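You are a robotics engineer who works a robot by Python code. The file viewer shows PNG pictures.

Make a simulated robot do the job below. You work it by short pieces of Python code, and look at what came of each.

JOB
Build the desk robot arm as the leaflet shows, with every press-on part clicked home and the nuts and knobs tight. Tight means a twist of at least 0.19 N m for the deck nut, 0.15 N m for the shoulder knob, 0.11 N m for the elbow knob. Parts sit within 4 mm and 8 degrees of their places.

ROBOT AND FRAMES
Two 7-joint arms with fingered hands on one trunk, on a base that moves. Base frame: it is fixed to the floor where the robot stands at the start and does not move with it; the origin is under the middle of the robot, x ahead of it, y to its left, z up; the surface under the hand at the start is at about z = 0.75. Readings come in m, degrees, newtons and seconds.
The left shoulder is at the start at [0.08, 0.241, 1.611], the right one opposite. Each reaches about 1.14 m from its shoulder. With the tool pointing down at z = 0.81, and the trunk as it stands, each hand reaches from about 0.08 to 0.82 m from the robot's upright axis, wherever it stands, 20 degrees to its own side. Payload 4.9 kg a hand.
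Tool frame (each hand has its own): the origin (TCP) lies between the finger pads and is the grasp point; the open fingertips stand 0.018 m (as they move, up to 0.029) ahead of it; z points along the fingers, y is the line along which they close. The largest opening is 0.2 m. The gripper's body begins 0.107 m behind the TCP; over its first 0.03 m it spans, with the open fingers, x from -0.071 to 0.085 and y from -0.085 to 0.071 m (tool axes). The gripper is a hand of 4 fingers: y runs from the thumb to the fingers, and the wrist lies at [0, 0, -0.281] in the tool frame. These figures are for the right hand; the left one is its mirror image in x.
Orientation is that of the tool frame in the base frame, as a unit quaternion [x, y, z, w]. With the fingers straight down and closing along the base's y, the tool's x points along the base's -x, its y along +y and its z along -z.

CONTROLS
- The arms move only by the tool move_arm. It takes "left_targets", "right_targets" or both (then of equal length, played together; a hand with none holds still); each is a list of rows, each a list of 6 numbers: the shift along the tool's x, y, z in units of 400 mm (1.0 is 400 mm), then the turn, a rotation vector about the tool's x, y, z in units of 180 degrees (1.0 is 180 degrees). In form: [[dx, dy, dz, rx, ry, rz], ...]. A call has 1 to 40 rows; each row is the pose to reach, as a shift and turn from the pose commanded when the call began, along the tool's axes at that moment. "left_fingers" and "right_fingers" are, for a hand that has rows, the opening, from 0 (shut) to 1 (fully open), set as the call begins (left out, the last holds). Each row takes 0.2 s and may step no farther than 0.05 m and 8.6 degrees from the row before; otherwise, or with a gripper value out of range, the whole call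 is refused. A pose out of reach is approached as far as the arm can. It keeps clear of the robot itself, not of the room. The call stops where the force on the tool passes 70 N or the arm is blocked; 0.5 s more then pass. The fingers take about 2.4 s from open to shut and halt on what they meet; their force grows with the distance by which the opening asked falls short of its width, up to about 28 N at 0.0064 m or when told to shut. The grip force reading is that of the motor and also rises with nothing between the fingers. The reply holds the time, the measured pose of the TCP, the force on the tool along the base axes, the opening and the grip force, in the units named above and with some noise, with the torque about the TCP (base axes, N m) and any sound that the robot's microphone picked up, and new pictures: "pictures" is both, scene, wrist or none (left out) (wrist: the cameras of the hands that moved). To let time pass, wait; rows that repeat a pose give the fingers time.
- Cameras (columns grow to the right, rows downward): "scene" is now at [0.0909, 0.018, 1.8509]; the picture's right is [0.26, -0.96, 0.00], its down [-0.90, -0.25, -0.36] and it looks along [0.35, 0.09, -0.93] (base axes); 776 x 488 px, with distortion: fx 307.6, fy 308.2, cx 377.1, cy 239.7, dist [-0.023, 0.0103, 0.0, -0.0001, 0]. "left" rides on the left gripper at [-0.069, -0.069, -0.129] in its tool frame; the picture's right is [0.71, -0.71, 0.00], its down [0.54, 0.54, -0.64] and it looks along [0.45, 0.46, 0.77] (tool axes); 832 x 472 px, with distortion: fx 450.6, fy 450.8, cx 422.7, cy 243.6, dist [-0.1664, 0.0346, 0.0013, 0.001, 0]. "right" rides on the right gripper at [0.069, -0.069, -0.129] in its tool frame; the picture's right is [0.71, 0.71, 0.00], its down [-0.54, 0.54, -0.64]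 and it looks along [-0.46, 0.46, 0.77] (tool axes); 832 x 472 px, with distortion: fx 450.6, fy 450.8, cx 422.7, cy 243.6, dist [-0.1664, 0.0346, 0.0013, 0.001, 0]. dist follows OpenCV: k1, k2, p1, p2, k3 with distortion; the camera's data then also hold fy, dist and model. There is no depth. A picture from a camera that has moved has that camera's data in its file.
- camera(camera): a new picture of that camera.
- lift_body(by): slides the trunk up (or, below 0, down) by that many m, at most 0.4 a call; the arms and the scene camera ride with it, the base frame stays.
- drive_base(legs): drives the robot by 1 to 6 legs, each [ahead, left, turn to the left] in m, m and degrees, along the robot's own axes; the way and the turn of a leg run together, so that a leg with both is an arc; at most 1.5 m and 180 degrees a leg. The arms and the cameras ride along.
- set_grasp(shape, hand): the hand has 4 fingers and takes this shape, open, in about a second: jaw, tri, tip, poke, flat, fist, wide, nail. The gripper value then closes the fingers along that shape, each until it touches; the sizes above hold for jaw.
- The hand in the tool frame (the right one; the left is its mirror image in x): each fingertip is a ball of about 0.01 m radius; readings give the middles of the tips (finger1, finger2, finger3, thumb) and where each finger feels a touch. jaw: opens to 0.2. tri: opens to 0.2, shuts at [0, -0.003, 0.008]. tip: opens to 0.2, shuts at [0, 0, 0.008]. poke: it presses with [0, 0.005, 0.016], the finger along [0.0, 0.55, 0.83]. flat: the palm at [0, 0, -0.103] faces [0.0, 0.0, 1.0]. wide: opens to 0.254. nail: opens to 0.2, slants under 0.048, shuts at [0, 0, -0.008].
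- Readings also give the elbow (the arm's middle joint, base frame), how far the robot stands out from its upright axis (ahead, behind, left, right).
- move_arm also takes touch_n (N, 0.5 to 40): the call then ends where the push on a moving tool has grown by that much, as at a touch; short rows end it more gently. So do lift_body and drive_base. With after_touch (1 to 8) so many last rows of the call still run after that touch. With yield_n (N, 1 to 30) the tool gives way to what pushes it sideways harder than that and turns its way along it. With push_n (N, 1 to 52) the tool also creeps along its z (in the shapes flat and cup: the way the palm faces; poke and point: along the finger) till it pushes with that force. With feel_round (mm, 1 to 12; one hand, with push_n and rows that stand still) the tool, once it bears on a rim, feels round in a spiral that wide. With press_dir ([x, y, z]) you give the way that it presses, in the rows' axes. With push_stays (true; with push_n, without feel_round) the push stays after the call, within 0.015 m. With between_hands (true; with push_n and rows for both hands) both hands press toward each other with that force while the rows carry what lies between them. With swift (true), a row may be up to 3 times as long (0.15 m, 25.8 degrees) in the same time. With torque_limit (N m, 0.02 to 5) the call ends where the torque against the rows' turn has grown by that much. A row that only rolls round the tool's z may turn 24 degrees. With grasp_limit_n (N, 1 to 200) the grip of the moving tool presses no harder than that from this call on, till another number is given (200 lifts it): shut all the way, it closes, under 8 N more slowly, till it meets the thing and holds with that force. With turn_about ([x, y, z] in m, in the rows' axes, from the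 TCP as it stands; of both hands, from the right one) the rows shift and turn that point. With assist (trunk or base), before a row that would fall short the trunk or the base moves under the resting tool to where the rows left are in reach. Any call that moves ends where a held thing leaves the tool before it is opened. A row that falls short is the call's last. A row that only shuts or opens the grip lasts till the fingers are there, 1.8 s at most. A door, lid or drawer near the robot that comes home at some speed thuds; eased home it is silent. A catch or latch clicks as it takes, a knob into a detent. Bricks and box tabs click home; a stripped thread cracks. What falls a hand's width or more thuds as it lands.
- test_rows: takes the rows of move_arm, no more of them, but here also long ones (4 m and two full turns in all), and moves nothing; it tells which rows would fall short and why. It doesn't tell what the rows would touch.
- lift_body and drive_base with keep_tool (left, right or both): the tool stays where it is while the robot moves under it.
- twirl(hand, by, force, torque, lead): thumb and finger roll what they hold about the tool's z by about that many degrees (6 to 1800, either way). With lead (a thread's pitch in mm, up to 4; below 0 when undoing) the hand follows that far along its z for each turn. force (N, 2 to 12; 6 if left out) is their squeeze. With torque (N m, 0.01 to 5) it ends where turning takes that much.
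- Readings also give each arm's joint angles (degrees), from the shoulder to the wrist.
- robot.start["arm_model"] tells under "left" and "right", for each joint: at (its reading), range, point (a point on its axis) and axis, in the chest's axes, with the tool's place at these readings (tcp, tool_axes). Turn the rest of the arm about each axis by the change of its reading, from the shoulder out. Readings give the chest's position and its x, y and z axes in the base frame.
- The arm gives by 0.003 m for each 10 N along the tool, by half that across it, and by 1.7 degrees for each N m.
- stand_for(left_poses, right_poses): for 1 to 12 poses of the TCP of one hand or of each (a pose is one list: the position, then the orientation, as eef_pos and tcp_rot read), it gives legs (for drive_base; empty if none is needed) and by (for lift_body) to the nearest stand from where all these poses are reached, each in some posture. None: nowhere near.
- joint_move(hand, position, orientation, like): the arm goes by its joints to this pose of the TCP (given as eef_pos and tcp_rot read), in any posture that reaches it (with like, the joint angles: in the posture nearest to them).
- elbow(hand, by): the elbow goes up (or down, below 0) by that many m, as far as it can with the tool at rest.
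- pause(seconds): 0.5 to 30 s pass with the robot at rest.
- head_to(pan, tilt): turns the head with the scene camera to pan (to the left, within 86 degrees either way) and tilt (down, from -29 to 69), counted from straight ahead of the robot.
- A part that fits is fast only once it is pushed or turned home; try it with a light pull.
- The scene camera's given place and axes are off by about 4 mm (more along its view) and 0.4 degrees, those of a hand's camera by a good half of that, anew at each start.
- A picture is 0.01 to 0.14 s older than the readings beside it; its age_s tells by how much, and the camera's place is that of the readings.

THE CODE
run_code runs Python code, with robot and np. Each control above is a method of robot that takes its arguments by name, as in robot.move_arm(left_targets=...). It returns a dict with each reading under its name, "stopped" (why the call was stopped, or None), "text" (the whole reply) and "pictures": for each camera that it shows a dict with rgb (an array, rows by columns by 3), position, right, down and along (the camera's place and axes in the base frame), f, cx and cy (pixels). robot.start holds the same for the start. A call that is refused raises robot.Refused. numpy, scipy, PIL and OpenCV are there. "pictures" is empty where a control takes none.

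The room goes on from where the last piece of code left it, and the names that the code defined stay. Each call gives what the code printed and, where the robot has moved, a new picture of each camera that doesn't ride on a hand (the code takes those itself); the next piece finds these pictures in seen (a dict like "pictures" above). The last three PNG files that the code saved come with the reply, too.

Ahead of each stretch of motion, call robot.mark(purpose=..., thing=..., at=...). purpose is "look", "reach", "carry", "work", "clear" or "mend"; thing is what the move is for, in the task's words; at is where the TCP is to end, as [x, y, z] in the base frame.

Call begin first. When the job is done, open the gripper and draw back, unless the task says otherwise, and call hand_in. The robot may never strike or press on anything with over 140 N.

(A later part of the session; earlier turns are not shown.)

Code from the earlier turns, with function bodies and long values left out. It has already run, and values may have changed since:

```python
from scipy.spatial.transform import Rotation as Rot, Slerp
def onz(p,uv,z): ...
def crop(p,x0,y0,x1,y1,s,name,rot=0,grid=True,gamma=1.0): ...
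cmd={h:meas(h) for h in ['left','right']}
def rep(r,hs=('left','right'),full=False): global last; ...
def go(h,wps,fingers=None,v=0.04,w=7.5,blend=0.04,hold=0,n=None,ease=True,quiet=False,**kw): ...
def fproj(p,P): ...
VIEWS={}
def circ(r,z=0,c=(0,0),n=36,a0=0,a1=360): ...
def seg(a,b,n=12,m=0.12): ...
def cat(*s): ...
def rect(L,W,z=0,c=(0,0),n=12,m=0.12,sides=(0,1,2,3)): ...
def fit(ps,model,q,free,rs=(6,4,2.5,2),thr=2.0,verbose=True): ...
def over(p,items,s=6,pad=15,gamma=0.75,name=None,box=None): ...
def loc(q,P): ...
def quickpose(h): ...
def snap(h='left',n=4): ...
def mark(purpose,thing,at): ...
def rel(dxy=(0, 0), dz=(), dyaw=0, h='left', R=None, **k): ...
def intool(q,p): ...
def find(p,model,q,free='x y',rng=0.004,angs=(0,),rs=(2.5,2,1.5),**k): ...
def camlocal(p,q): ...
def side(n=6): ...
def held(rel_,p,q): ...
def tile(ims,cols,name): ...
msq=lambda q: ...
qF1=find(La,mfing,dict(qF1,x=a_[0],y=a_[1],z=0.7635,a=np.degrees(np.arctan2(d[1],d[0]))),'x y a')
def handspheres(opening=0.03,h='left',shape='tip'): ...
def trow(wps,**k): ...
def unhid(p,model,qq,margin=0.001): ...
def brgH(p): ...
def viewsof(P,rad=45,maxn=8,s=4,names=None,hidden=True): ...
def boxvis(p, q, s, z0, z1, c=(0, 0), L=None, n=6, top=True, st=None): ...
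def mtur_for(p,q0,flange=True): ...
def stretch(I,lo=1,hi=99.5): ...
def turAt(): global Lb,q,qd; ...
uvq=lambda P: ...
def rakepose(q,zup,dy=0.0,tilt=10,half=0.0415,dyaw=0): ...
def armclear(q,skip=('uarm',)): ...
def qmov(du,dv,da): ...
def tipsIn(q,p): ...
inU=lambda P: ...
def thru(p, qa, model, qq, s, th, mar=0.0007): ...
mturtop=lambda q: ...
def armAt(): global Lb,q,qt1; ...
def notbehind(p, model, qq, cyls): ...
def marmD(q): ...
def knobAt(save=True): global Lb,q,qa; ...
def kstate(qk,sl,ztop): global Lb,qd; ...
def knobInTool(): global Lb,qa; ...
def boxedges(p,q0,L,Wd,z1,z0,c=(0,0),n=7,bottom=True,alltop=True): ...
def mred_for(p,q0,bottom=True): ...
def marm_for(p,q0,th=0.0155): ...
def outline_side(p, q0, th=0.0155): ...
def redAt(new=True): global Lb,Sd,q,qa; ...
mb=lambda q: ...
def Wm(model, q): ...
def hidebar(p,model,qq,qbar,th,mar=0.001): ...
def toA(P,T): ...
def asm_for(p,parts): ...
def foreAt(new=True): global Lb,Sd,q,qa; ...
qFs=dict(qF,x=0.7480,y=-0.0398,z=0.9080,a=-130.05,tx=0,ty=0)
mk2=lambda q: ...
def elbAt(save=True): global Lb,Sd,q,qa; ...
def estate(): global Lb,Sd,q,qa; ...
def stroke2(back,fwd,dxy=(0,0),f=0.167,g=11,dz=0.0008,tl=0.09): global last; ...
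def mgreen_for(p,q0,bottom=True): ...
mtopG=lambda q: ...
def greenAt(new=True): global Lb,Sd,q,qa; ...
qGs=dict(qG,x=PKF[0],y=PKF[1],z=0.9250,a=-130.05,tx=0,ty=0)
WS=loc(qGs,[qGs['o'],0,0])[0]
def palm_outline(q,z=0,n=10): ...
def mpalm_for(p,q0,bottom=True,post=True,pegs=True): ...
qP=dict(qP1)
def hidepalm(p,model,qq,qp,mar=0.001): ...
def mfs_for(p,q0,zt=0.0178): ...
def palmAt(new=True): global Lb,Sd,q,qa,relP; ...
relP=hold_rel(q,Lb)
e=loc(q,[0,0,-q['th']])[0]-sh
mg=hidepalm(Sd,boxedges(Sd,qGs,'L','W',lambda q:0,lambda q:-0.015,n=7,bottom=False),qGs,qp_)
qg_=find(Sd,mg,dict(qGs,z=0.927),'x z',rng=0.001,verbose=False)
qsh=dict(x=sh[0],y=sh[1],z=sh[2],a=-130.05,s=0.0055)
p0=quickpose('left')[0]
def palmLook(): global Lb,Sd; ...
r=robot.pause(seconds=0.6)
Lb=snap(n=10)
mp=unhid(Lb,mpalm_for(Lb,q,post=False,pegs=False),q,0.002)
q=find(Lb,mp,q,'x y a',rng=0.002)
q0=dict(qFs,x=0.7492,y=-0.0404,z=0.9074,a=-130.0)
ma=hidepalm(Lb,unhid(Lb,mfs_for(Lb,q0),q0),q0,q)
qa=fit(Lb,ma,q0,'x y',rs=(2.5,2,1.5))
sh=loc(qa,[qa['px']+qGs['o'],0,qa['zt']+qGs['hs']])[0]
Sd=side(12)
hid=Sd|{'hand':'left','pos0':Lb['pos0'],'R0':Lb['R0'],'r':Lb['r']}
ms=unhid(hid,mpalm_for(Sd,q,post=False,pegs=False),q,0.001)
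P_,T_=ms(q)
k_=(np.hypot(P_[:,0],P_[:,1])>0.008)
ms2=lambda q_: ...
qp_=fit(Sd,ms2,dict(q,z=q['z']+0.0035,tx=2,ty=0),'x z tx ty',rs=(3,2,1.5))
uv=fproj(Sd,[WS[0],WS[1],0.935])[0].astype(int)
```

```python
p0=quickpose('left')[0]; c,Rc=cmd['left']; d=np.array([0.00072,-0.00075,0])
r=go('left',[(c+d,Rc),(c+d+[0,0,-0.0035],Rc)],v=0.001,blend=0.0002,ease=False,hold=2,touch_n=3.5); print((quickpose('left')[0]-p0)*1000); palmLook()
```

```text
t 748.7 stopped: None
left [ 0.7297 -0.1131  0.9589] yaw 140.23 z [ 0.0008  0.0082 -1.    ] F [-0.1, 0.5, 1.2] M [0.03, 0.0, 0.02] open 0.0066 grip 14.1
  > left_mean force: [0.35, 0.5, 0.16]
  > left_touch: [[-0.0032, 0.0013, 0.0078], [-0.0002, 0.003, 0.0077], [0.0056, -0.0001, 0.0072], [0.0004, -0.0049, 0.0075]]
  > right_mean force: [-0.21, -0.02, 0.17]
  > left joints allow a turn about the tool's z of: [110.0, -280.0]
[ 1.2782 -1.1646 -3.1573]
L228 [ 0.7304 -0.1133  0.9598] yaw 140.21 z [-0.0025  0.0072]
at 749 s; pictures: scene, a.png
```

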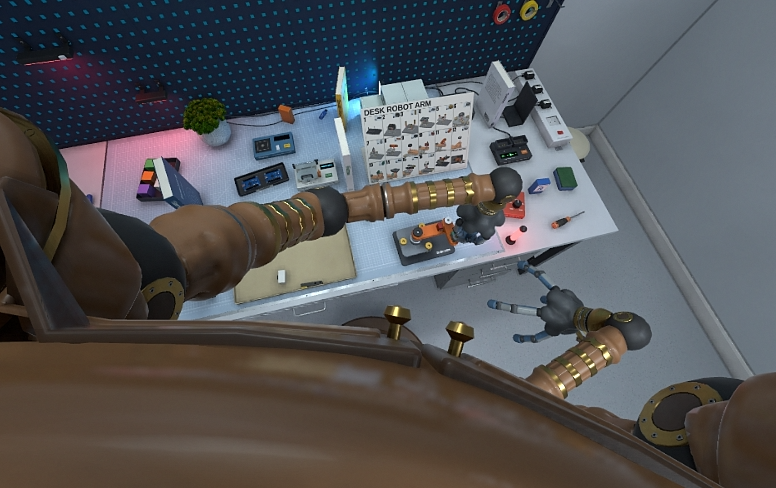

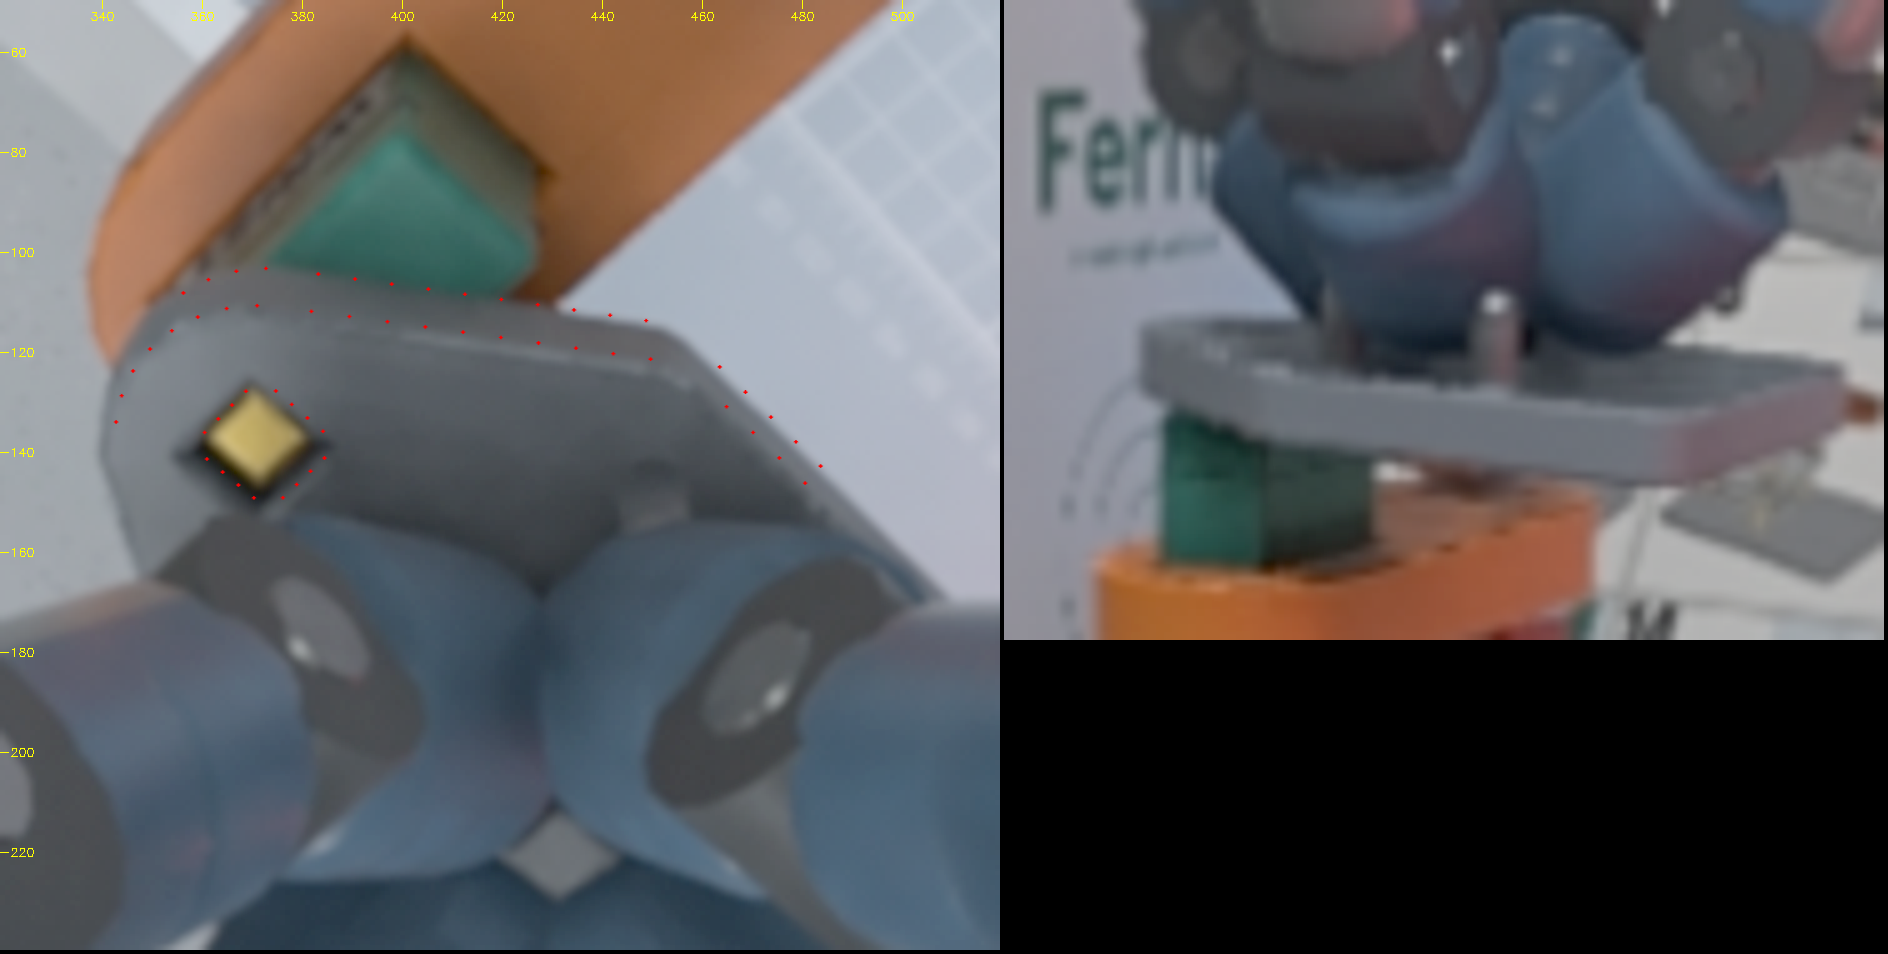

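```python
c,Rc=cmd['left']; p0=quickpose('left')[0]; H_=c+Rc.apply(relP[0]); axY=np.array([np.cos(np.radians(-130.05)),np.sin(np.radians(-130.05)),0]); dR=Rot.from_rotvec(axY*np.radians(2.5))
c1=H_+dR.apply(c-H_); print((c1-c)*1000, dR.apply([0.765,-0.644,0])); ex=np.array([0.765,-0.644,0])
mark('work','palm plate',c1+[0,0,-0.002])
r=go('left',[(c1+[0,0,-0.0003],dR*Rc),(c1+[0,0,-0.0045]+ex*0.0006,dR*Rc)],v=0.001,w=1.0,blend=0.0002,ease=False,fingers=0.0,grasp_limit_n=20,touch_n=4.5); print((quickpose('left')[0]-p0)*1000); palmLook()
```

```text
[-0.8658  0.7278  1.2976] [ 0.7643 -0.6434  0.0436]
t 750.6 stopped: stopped in row 7 (left hand): the force on the tool changed by as much as was asked; the commanded pose now lies on the row's line, as far along as the tool got
left [ 0.7289 -0.1115  0.9575] yaw 140.12 z [ 0.0328 -0.0268 -0.9991] F [-0.4, 0.3, 0.1] M [0.02, 0.09, 0.0] open 0.0076 grip 19.9
  > left_touch: [[-0.0029, 0.0005, 0.008], [0.0001, 0.0026, 0.0072], [0.0053, 0.0016, 0.0068], [-0.0008, -0.0055, 0.0071]]
  > left joints allow a turn about the tool's z of: [110.0, -280.0]
  > heard: snap
  > stopped in row 7 (left hand): the force on the tool changed by as much as was asked; the commanded pose now lies on the row's line, as far along as the tool got
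[-1.2424  1.517  -1.7642]
L229 [ 0.7291 -0.1118  0.958 ] yaw 140.15 z [ 0.0324 -0.0268]
at 751 s; pictures: scene, a.png
```

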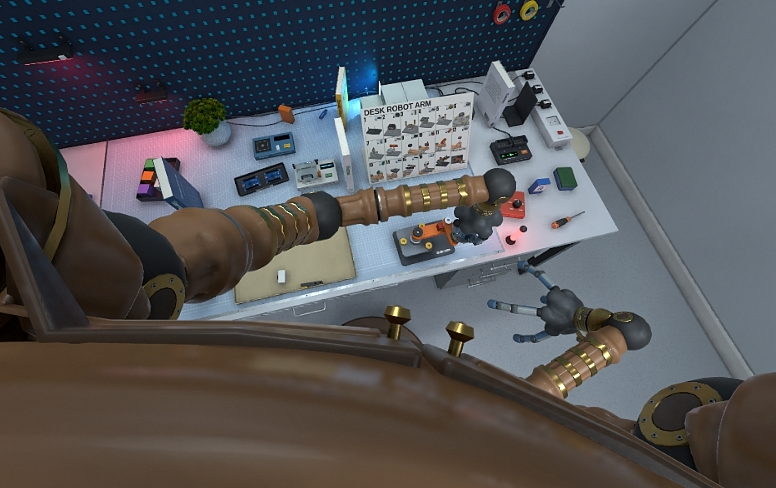

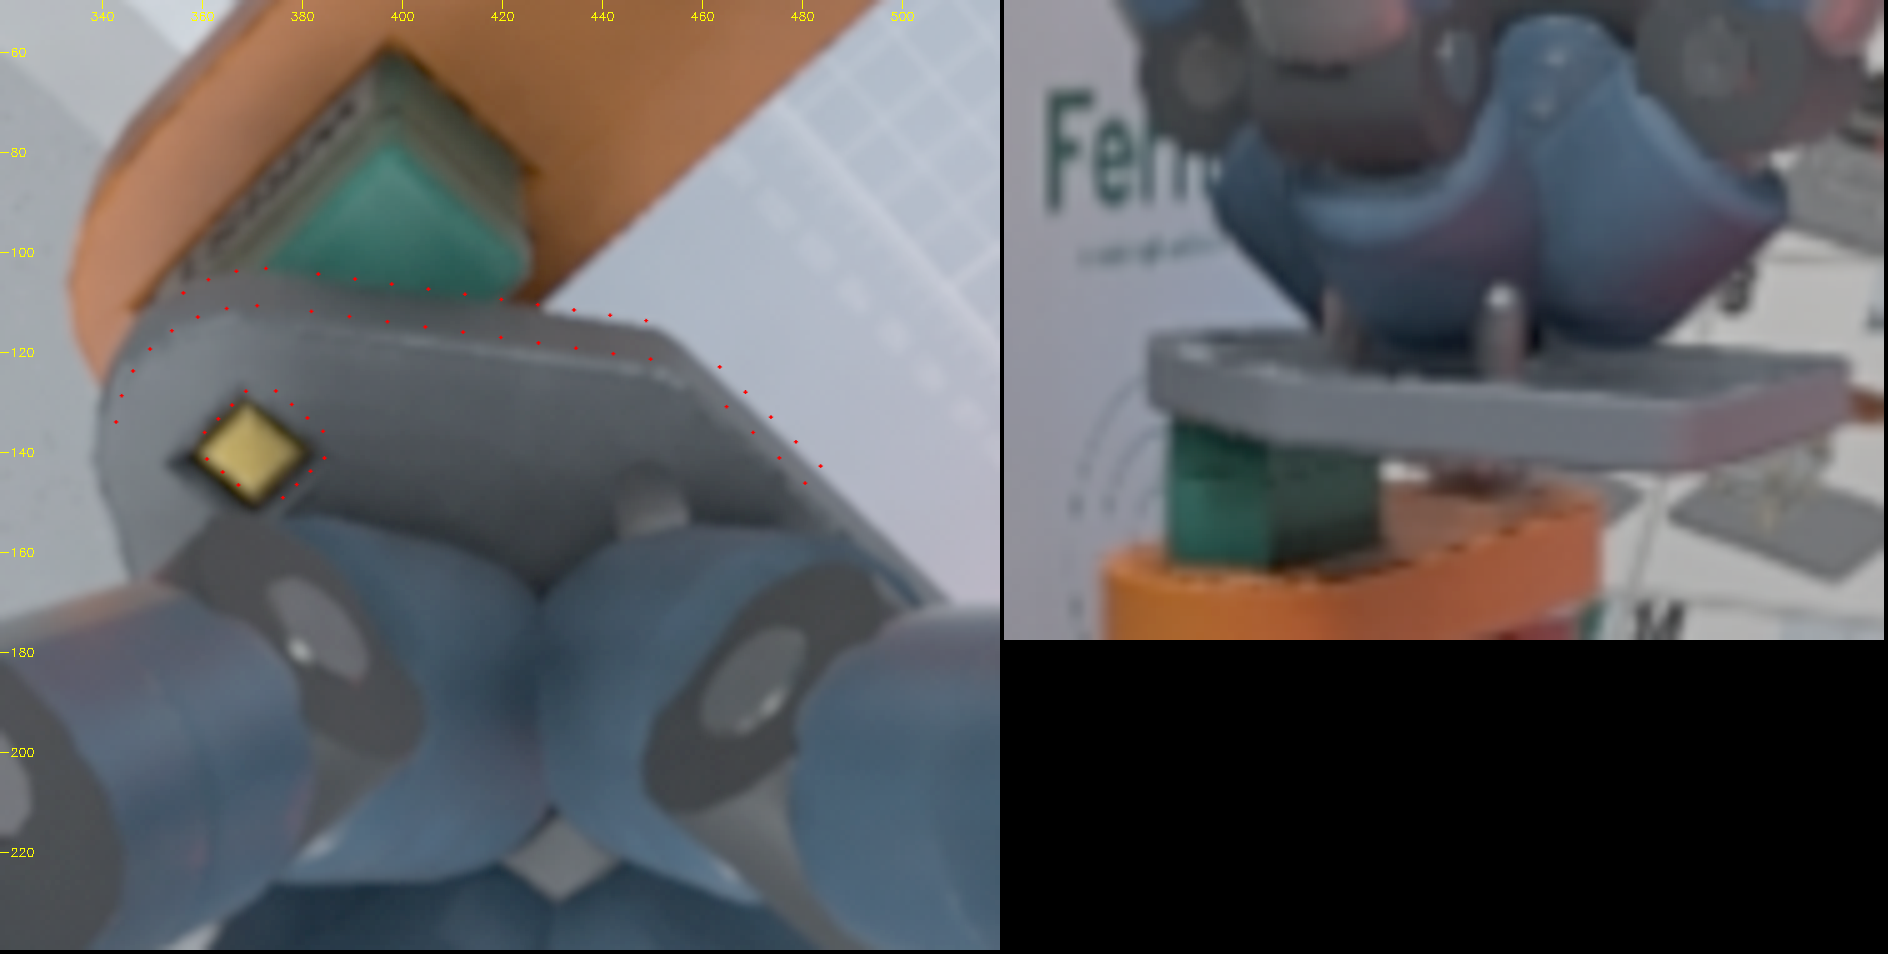

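```python
print(qF1)
qPs=dict(qP,x=0.7066,y=-0.0910,z=0.9330,a=-40.05,tx=0,ty=0)
ims=[]
for PP,names in ((np.array([0.335,0.24,0.76]),None),(np.array([0.473,0.5305,0.76]),None)):
    vs=viewsof(PP); good=[]
    for d,nm,uv in vs:
        p=VIEWS[nm]
        if 'r' not in p or p['hand']!='left' or 'left_opening' not in p['r']: continue
        mm=lambda q:seg((-0.035,0,0),(0.035,0,0),12,0); qq=dict(x=PP[0],y=PP[1],z=PP[2],a=136)
        try: n=len(unhid(p,mm,qq,0.004)(qq)[0])
        except Exception: n=0
        if n>=9: good.append((nm,round(float(d),2),n,uv.astype(int)))
    print([(g[0],g[1],g[2]) for g in good[:25]]); sel=[good[i] for i in (0,min(2,len(good)-1),min(5,len(good)-1))]+([good[-1]] if 0 else [])
    for nm,d,n,uv in sel:
        x0=min(max(0,uv[0]-110),612); y0=min(max(0,uv[1]-100),272); ims.append(crop(VIEWS[nm],x0,y0,x0+220,y0+200,3,None,gamma=0.55)); print(nm,VIEWS[nm]['position'].round(3))
tile(ims,3,'a.png')
```

```text
{'x': 0.3566167177147042, 'y': 0.22164905795890372, 'z': 0.7635, 'a': 136.25456638831014, 'L': 0.078, 'W': 0.013203481867966233, 'e': 0.00663251003991187, 'rh': 0.0032169867128061234, 'd': 0.017838103636365805}
[('L90', 0.13, 12), ('L91', 0.13, 12), ('L62', 0.14, 12), ('L45', 0.14, 9), ('L61', 0.15, 12), ('L77', 0.16, 12), ('L46', 0.2, 12), ('L64', 0.2, 12), ('L101', 0.4, 12)]
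L90 [0.315 0.296 0.899]
L62 [0.287 0.272 0.902]
L77 [0.282 0.32  0.919]
[]
Traceback (most recent call last):
  File "code323", line 13, in <module>
    print([(g[0],g[1],g[2]) for g in good[:25]]); sel=[good[i] for i in (0,min(2,len(good)-1),min(5,len(good)-1))]+([good[-1]] if 0 else [])
                                                       ~~~~^^^
IndexError: list index out of range
at 751 s; pictures: none, as the robot has not moved
```

```python
PP=np.array([0.473,0.5305,0.76]); vs=viewsof(PP); print([(n,round(float(d),2),uv.astype(int).tolist()) for d,n,uv in vs[:24]])
for nm in ('L153','L192','L32','L154','L145','L201'):
    p=VIEWS[nm]; uv=fproj(p,PP)[0].astype(int); print(nm,uv); x0=min(max(0,uv[0]-110),612); y0=min(max(0,uv[1]-100),272); ims.append(crop(p,x0,y0,x0+220,y0+200,3,None,gamma=0.55))
tile(ims,3,'a.png')
```

```text
[('L186', 0.18, [644, 182]), ('L187', 0.18, [644, 182]), ('L155', 0.19, [285, 148]), ('L154', 0.19, [286, 147]), ('L56', 0.2, [666, 253]), ('L58', 0.21, [692, 304]), ('L60', 0.23, [633, 212]), ('L59', 0.23, [652, 238]), ('L57', 0.23, [669, 228]), ('L32', 0.23, [516, 275]), ('L31', 0.23, [516, 275]), ('L185', 0.23, [606, 141]), ('L48', 0.23, [737, 380]), ('L153', 0.24, [318, 92]), ('L49', 0.24, [733, 376]), ('L51', 0.24, [768, 315]), ('L52', 0.24, [768, 315]), ('L202', 0.24, [711, 350]), ('L41', 0.24, [769, 309]), ('L42', 0.24, [769, 310]), ('L47', 0.24, [730, 366]), ('L203', 0.25, [701, 331]), ('L161', 0.25, [675, 254]), ('L201', 0.26, [689, 320])]
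L153 [318  92]
L192 [359 374]
L32 [516 275]
L154 [286 147]
L145 [423 452]
L201 [689 320]
at 751 s; pictures: a.png
```

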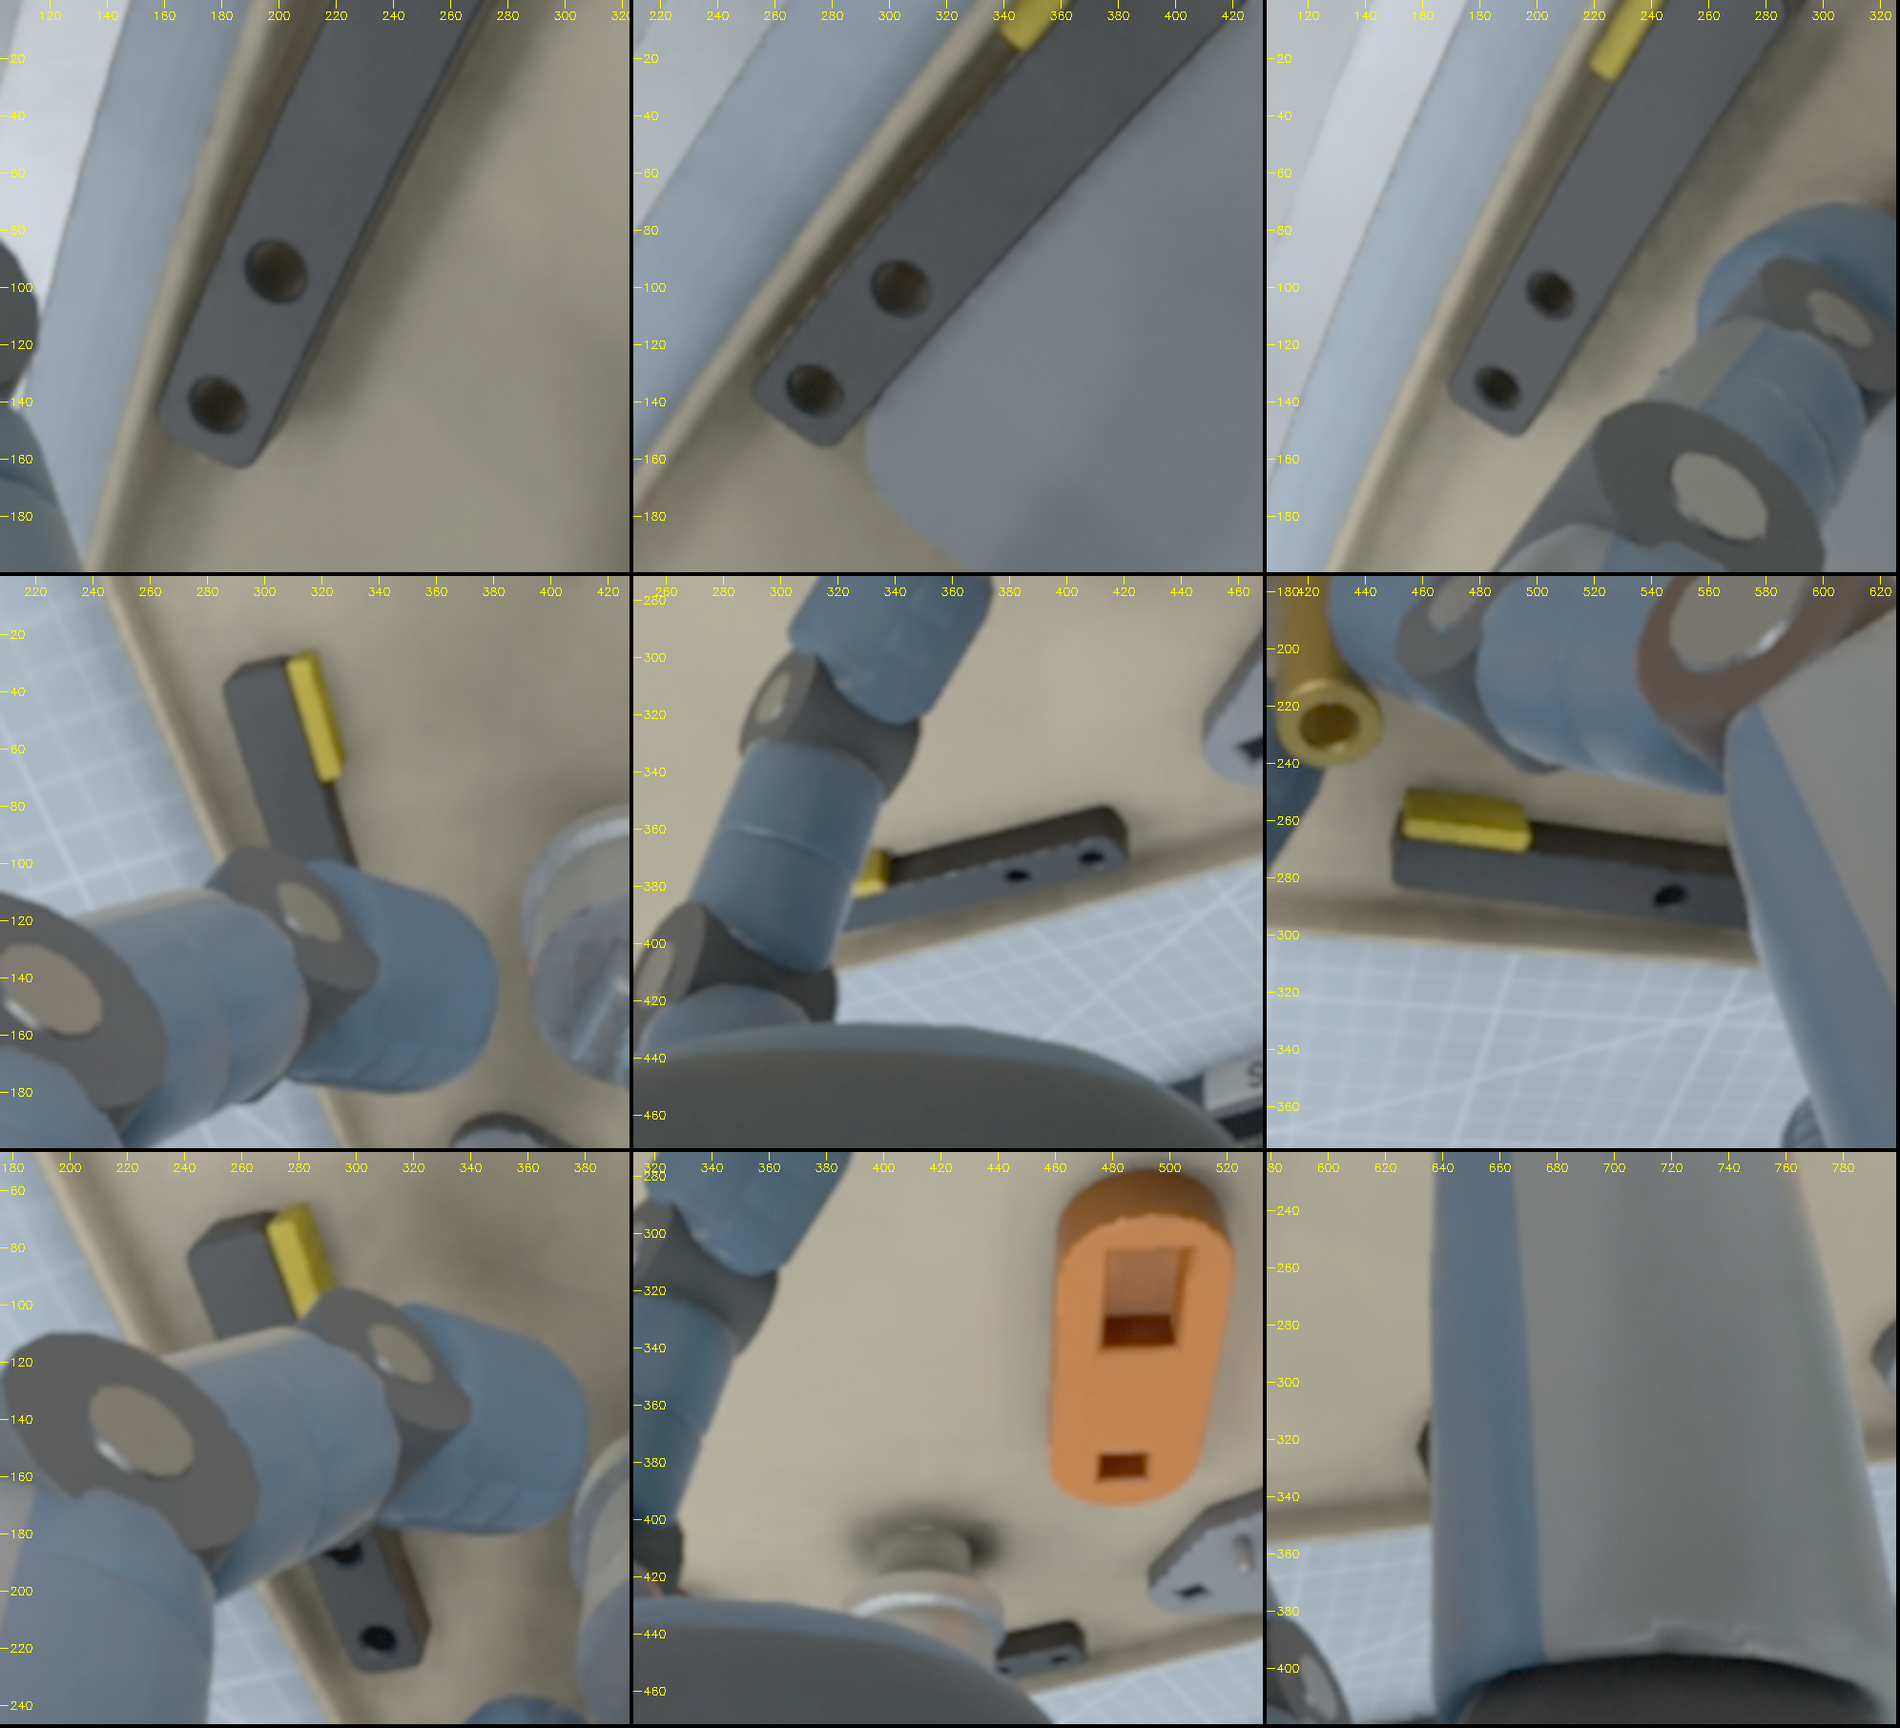

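```python
def mbar_for(p,q0,bottom=True,pad=True):
    # origin: end hole on the top face; side = +1 pad on the left, -1 on the right
    sd=q0['side']; cf=lambda q:(q['L']/2-q['e'],0); c0=cf(q0)
    b=boxedges(p,q0,'L','W',lambda q:0,lambda q:-q['T'],c=c0,n=12,bottom=bottom)
    pc=lambda q:(q['L']-q['e']-q['pe']-q['pl']/2,sd*(q['W']/2+q['pt']/2)); p0=pc(q0)
    pb=boxedges(p,q0,'pl','pt',lambda q:-q['pz'],lambda q:-q['T']+q['pz'],c=p0,n=5,bottom=bottom)
    def full(q):
        P,T=b(q); out=[(P+[cf(q)[0]-c0[0],0,0],T),circ(q['rh'],n=10),circ(q['rh'],0,(q['d'],0),10)]
        if pad: P2,T2=pb(q); out.append((P2+[pc(q)[0]-p0[0],pc(q)[1]-p0[1],0],T2))
        return cat(*out)
    P,T=full(q0); nb=len(b(q0)[0]); c=camlocal(p,q0); ok=np.ones(len(P),bool)
    for z in np.linspace(-q0['pz'],-q0['T'],4):   # bar points behind the pad, pad points behind the bar
        k=(z-c[2])/(P[:,2]-c[2]); X=c+(P-c)*k[:,None]
        ok[:nb]&=~((abs(X[:,0]-p0[0])<q0['pl']/2+0.0005)&(abs(X[:,1]-p0[1])<q0['pt']/2+0.0003)&(k<1.001))[:nb]
    for z in np.linspace(0,-q0['T'],4):
        k=(z-c[2])/(P[:,2]-c[2]); X=c+(P-c)*k[:,None]
        ok[nb+20:]&=~((abs(X[:,0]-c0[0])<q0['L']/2)&(abs(X[:,1])<q0['W']/2-0.0003)&(k<0.998))[nb+20:]
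    return lambda q:tuple(x[ok] for x in full(q))
base=dict(z=0.7635,L=0.078,W=0.0132,T=0.0095,e=0.0066,rh=0.0032,d=0.018,pl=0.024,pt=0.004,pe=0.001,pz=0.0005,tx=0,ty=0)
p=VIEWS['L192']; H=onz(p,[[408.5,367.5],[383.5,373.5]],0.7635); print(H, np.degrees(np.arctan2(*(H[1]-H[0])[[1,0]])))
qB2=dict(base,x=H[0][0],y=H[0][1],a=-43,side=-1); ims=[]
for nm in ('L192','L32','L153','L154'):
    p=VIEWS[nm]; m=unhid(p,mbar_for(p,qB2),qB2,0.002); q=find(p,m,qB2,'x y a',rng=0.004,angs=(-3,0,3),verbose=False); m=unhid(p,mbar_for(p,q),q,0.002)
    q=fit(p,m,q,{'L192':'x y a W T e','L32':'x y a L W T pl pt pe pz','L153':'x y a W T pl pt','L154':'x y a L W T pt'}[nm],rs=(2.5,2,1.5)); ims.append(over(p,[(m,q)],s=5,pad=25,gamma=0.5))
    if nm=='L32': qB2n=q
tile(ims,2,'a.png')
print(np.round(handspheres(0.03,'left','tip'),4)[::6])
```

```text
[[0.449  0.5552 0.7635]
 [0.4611 0.5429 0.7635]] -45.6451355708745
{'z': 0.7635, 'L': 0.078, 'W': 0.01225, 'T': 0.00899, 'e': 0.00705, 'rh': 0.0032, 'd': 0.018, 'pl': 0.024, 'pt': 0.004, 'pe': 0.001, 'pz': 0.0005, 'tx': 0, 'ty': 0, 'x': 0.45135, 'y': 0.55536, 'a': -44.03, 'side': -1} n 77 / 94 med 0.35 in 0.87
{'z': 0.7635, 'L': 1.12037, 'W': 0.00588, 'T': 0.00035, 'e': 0.0066, 'rh': 0.0032, 'd': 0.018, 'pl': 0.02326, 'pt': 0.00365, 'pe': 0.00138, 'pz': -0.00429, 'tx': 0, 'ty': 0, 'x': -0.32352, 'y': 1.25598, 'a': -42.69, 'side': -1} n 78 / 108 med 0.22 in 0.86
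{'z': 0.7635, 'L': 0.078, 'W': 0.01123, 'T': 0.0099, 'e': 0.0066, 'rh': 0.0032, 'd': 0.018, 'pl': 0.02433, 'pt': 0.0037, 'pe': 0.001, 'pz': 0.0005, 'tx': 0, 'ty': 0, 'x': 0.44781, 'y': 0.55834, 'a': -46.59, 'side': -1} n 80 / 107 med 0.17 in 0.90
{'z': 0.7635, 'L': 0.07819, 'W': 0.01079, 'T': 0.01159, 'e': 0.0066, 'rh': 0.0032, 'd': 0.018, 'pl': 0.024, 'pt': 0.00318, 'pe': 0.001, 'pz': 0.0005, 'tx': 0, 'ty': 0, 'x': 0.4488, 'y': 0.557, 'a': -46.81, 'side': -1} n 72 / 118 med 0.24 in 0.83
[[ 0.      0.025   0.008   0.011 ]
 [ 0.      0.043  -0.01    0.012 ]
 [ 0.      0.0588 -0.0408  0.0141]
 [ 0.      0.058  -0.089   0.0155]
 [ 0.1365  0.     -0.021   0.0115]
 [ 0.1187  0.     -0.0407  0.0128]
 [ 0.0927  0.     -0.07    0.0148]
 [ 0.128   0.     -0.0028  0.011 ]
 [ 0.1171  0.     -0.0232  0.012 ]
 [ 0.1     0.     -0.0527  0.0141]
 [ 0.0695  0.     -0.0929  0.0155]
 [ 0.     -0.034  -0.001   0.0115]
 [ 0.     -0.0493 -0.0223  0.0128]
 [ 0.     -0.061  -0.0575  0.0148]
 [-0.145   0.     -0.012   0.011 ]
 [-0.128   0.     -0.03    0.012 ]
 [-0.1047  0.     -0.0567  0.0141]
 [-0.0707  0.     -0.094   0.0155]
 [-0.1225  0.     -0.013   0.0115]
 [-0.1103  0.     -0.035   0.0128]
 [-0.0898  0.     -0.0672  0.0148]
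 [ 0.04    0.     -0.135   0.03  ]
 [-0.     -0.04   -0.135   0.03  ]
 [ 0.      0.     -0.2567  0.045 ]]
at 751 s; pictures: a.png
```

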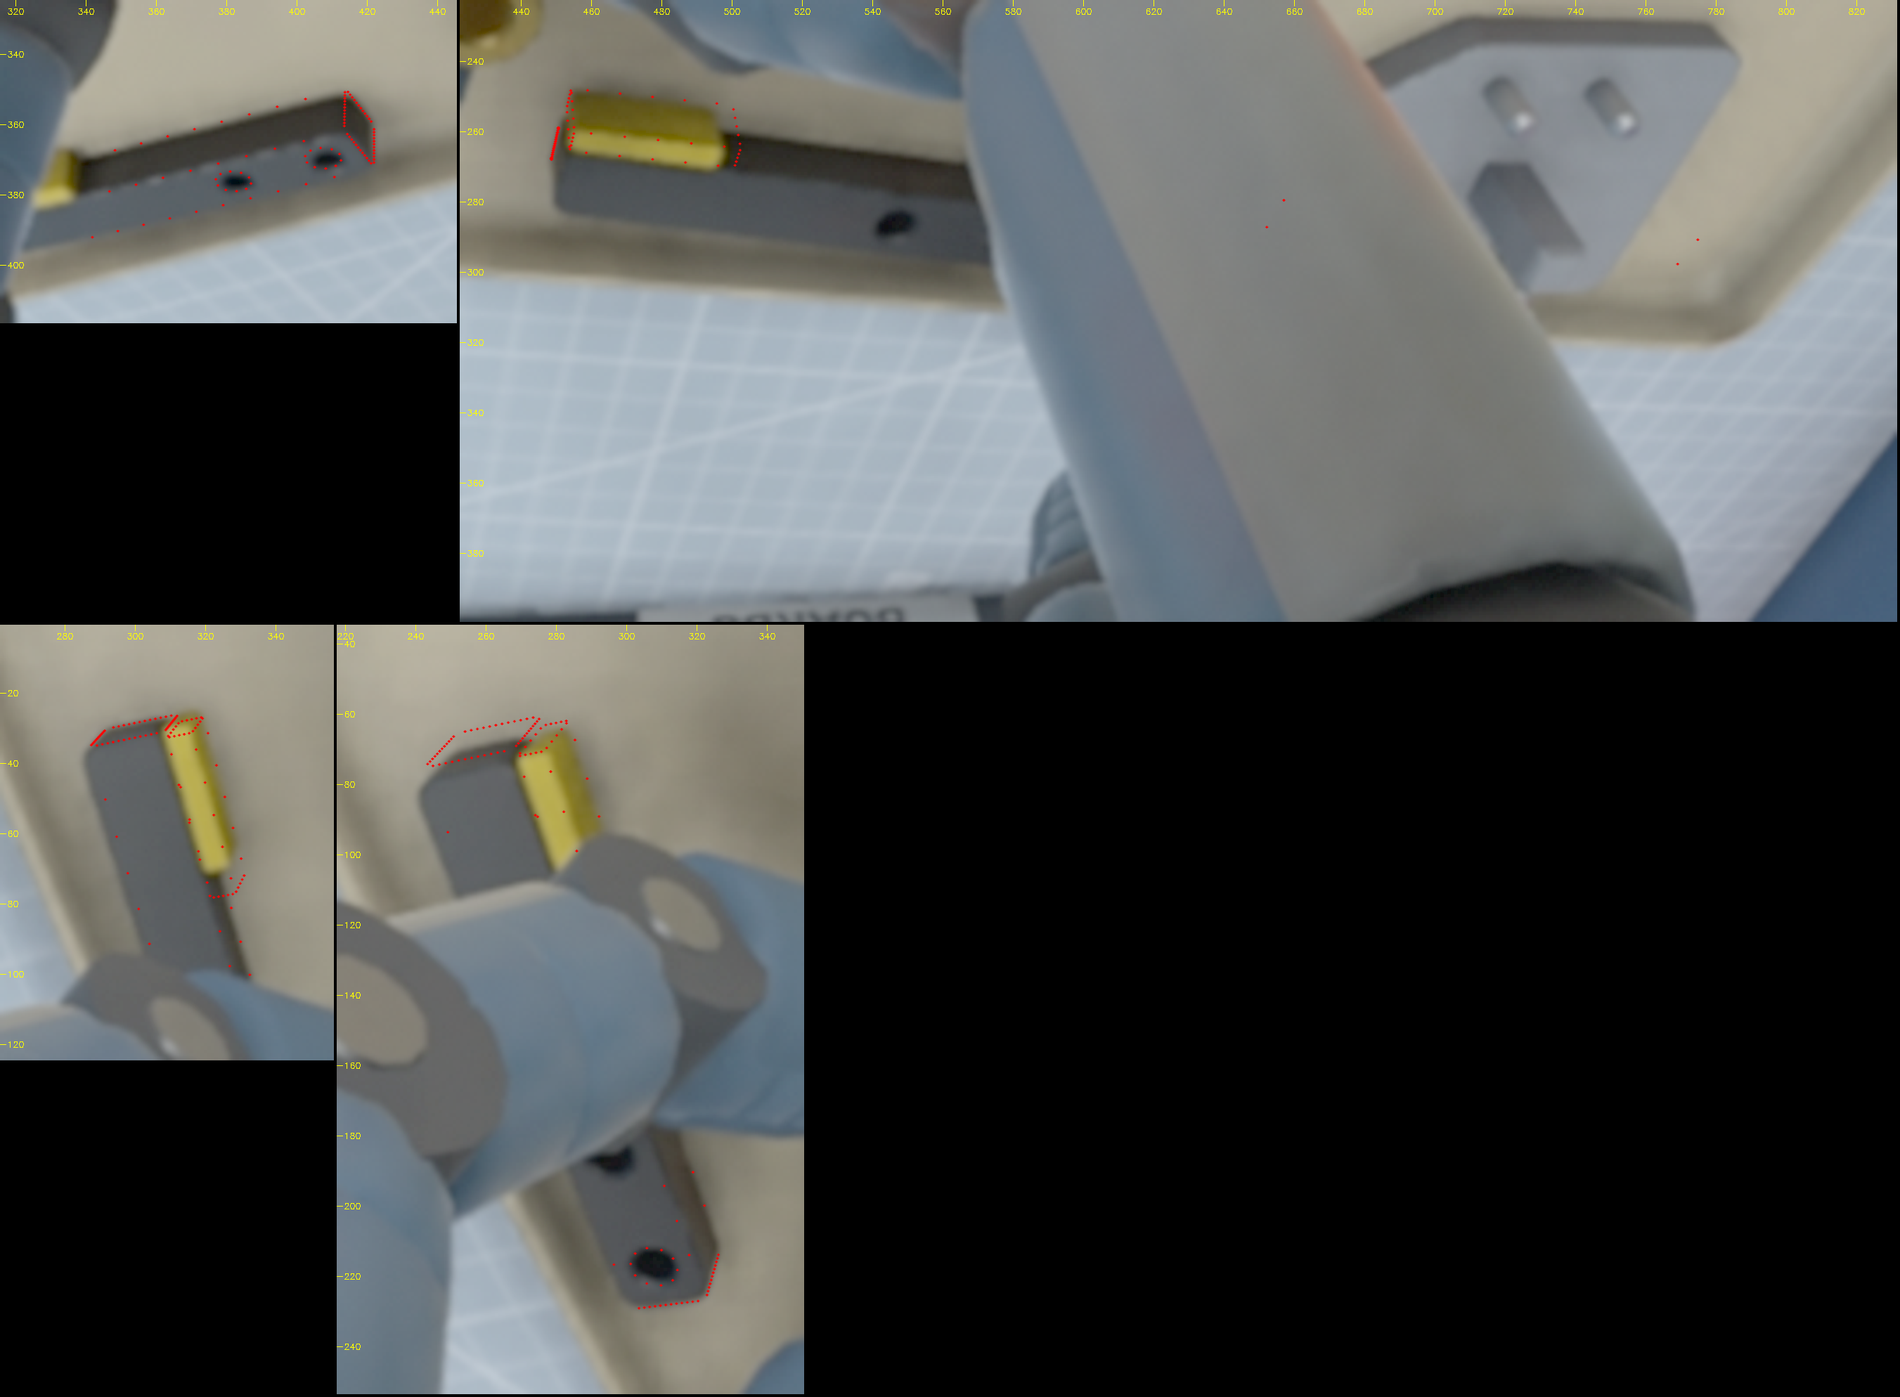

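```python
def local(p,uvs,z,H0,a): return np.round(Rot.from_euler('z',-a,degrees=True).apply(np.atleast_2d(onz(p,uvs,z))-H0)*1000,1).tolist()
p=VIEWS['L154']; H=onz(p,[[308,217],[296,185]],0.7635); E=onz(p,[[240,79],[268,72]],0.7635); d=E.mean(0)-H[0]; a=np.degrees(np.arctan2(d[1],d[0])); print(H,a)
print('L154 far corners, near corners',local(p,[[240,79],[268,72],[301,230.5],[324,225.5],[296,185]],0.7635,H[0],a))
print('rim outer',local(p,[[219,60],[266,195],[290,247]],0.765,H[0],a))
p=VIEWS['L32']; H2=onz(p,[547,286],0.7635); ax=np.array([np.cos(np.radians(a)),np.sin(np.radians(a)),0]); H0=H2-0.018*ax
print('L32 top',local(p,[[449.5,283],[572,298],[500,271.5],[566,279],[453,266.5],[497.5,271],[453,260.5],[497,264.5]],0.7635,H0,a),'bottom',local(p,[[500,261.5],[566,269],[453.5,248.5],[495,253.5]],0.7537,H0,a))
print('rim top outer',local(p,[[420,298],[570,311]],0.765,H0,a),'rim foot',local(p,[[420,287],[445,289]],0.7537,H0,a))
qB2=dict(base,x=H0[0],y=H0[1],a=a,side=-1,L=0.076,pl=0.021,T=0.0098)
tile([crop(VIEWS['L32'],410,235,590,325,8,None,gamma=0.5),crop(VIEWS['L62'],220,0,420,170,6,None,gamma=0.5)],1,'a.png')
```

```text
[[0.4488 0.5568 0.7635]
 [0.4613 0.5434 0.7635]] -45.99997864863415
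L154 far corners, near corners [[70.2, 6.1, 0.0], [70.6, -6.1, 0.0], [-7.4, 6.1, 0.0], [-6.2, -6.1, 0.0], [18.3, -0.3, 0.0]]
rim outer [[79.7, 10.8, 1.5], [16.5, 14.8, 1.5], [-15.5, 14.5, 1.5]]
L32 top [[68.7, 7.3, 0.0], [1.0, 6.3, 0.0], [45.5, -5.5, 0.0], [10.0, -6.7, 0.0], [69.6, -4.4, 0.0], [46.9, -5.6, 0.0], [70.5, -8.3, 0.0], [48.4, -9.8, 0.0]] bottom [[43.7, -3.6, -9.8], [6.9, -5.1, -9.8], [69.6, -7.7, -9.8], [47.9, -8.5, -9.8]]
rim top outer [[81.8, 19.7, 1.5], [-1.2, 14.9, 1.5]] rim foot [[81.3, 23.0, -9.8], [67.5, 22.0, -9.8]]
at 751 s; pictures: a.png
```

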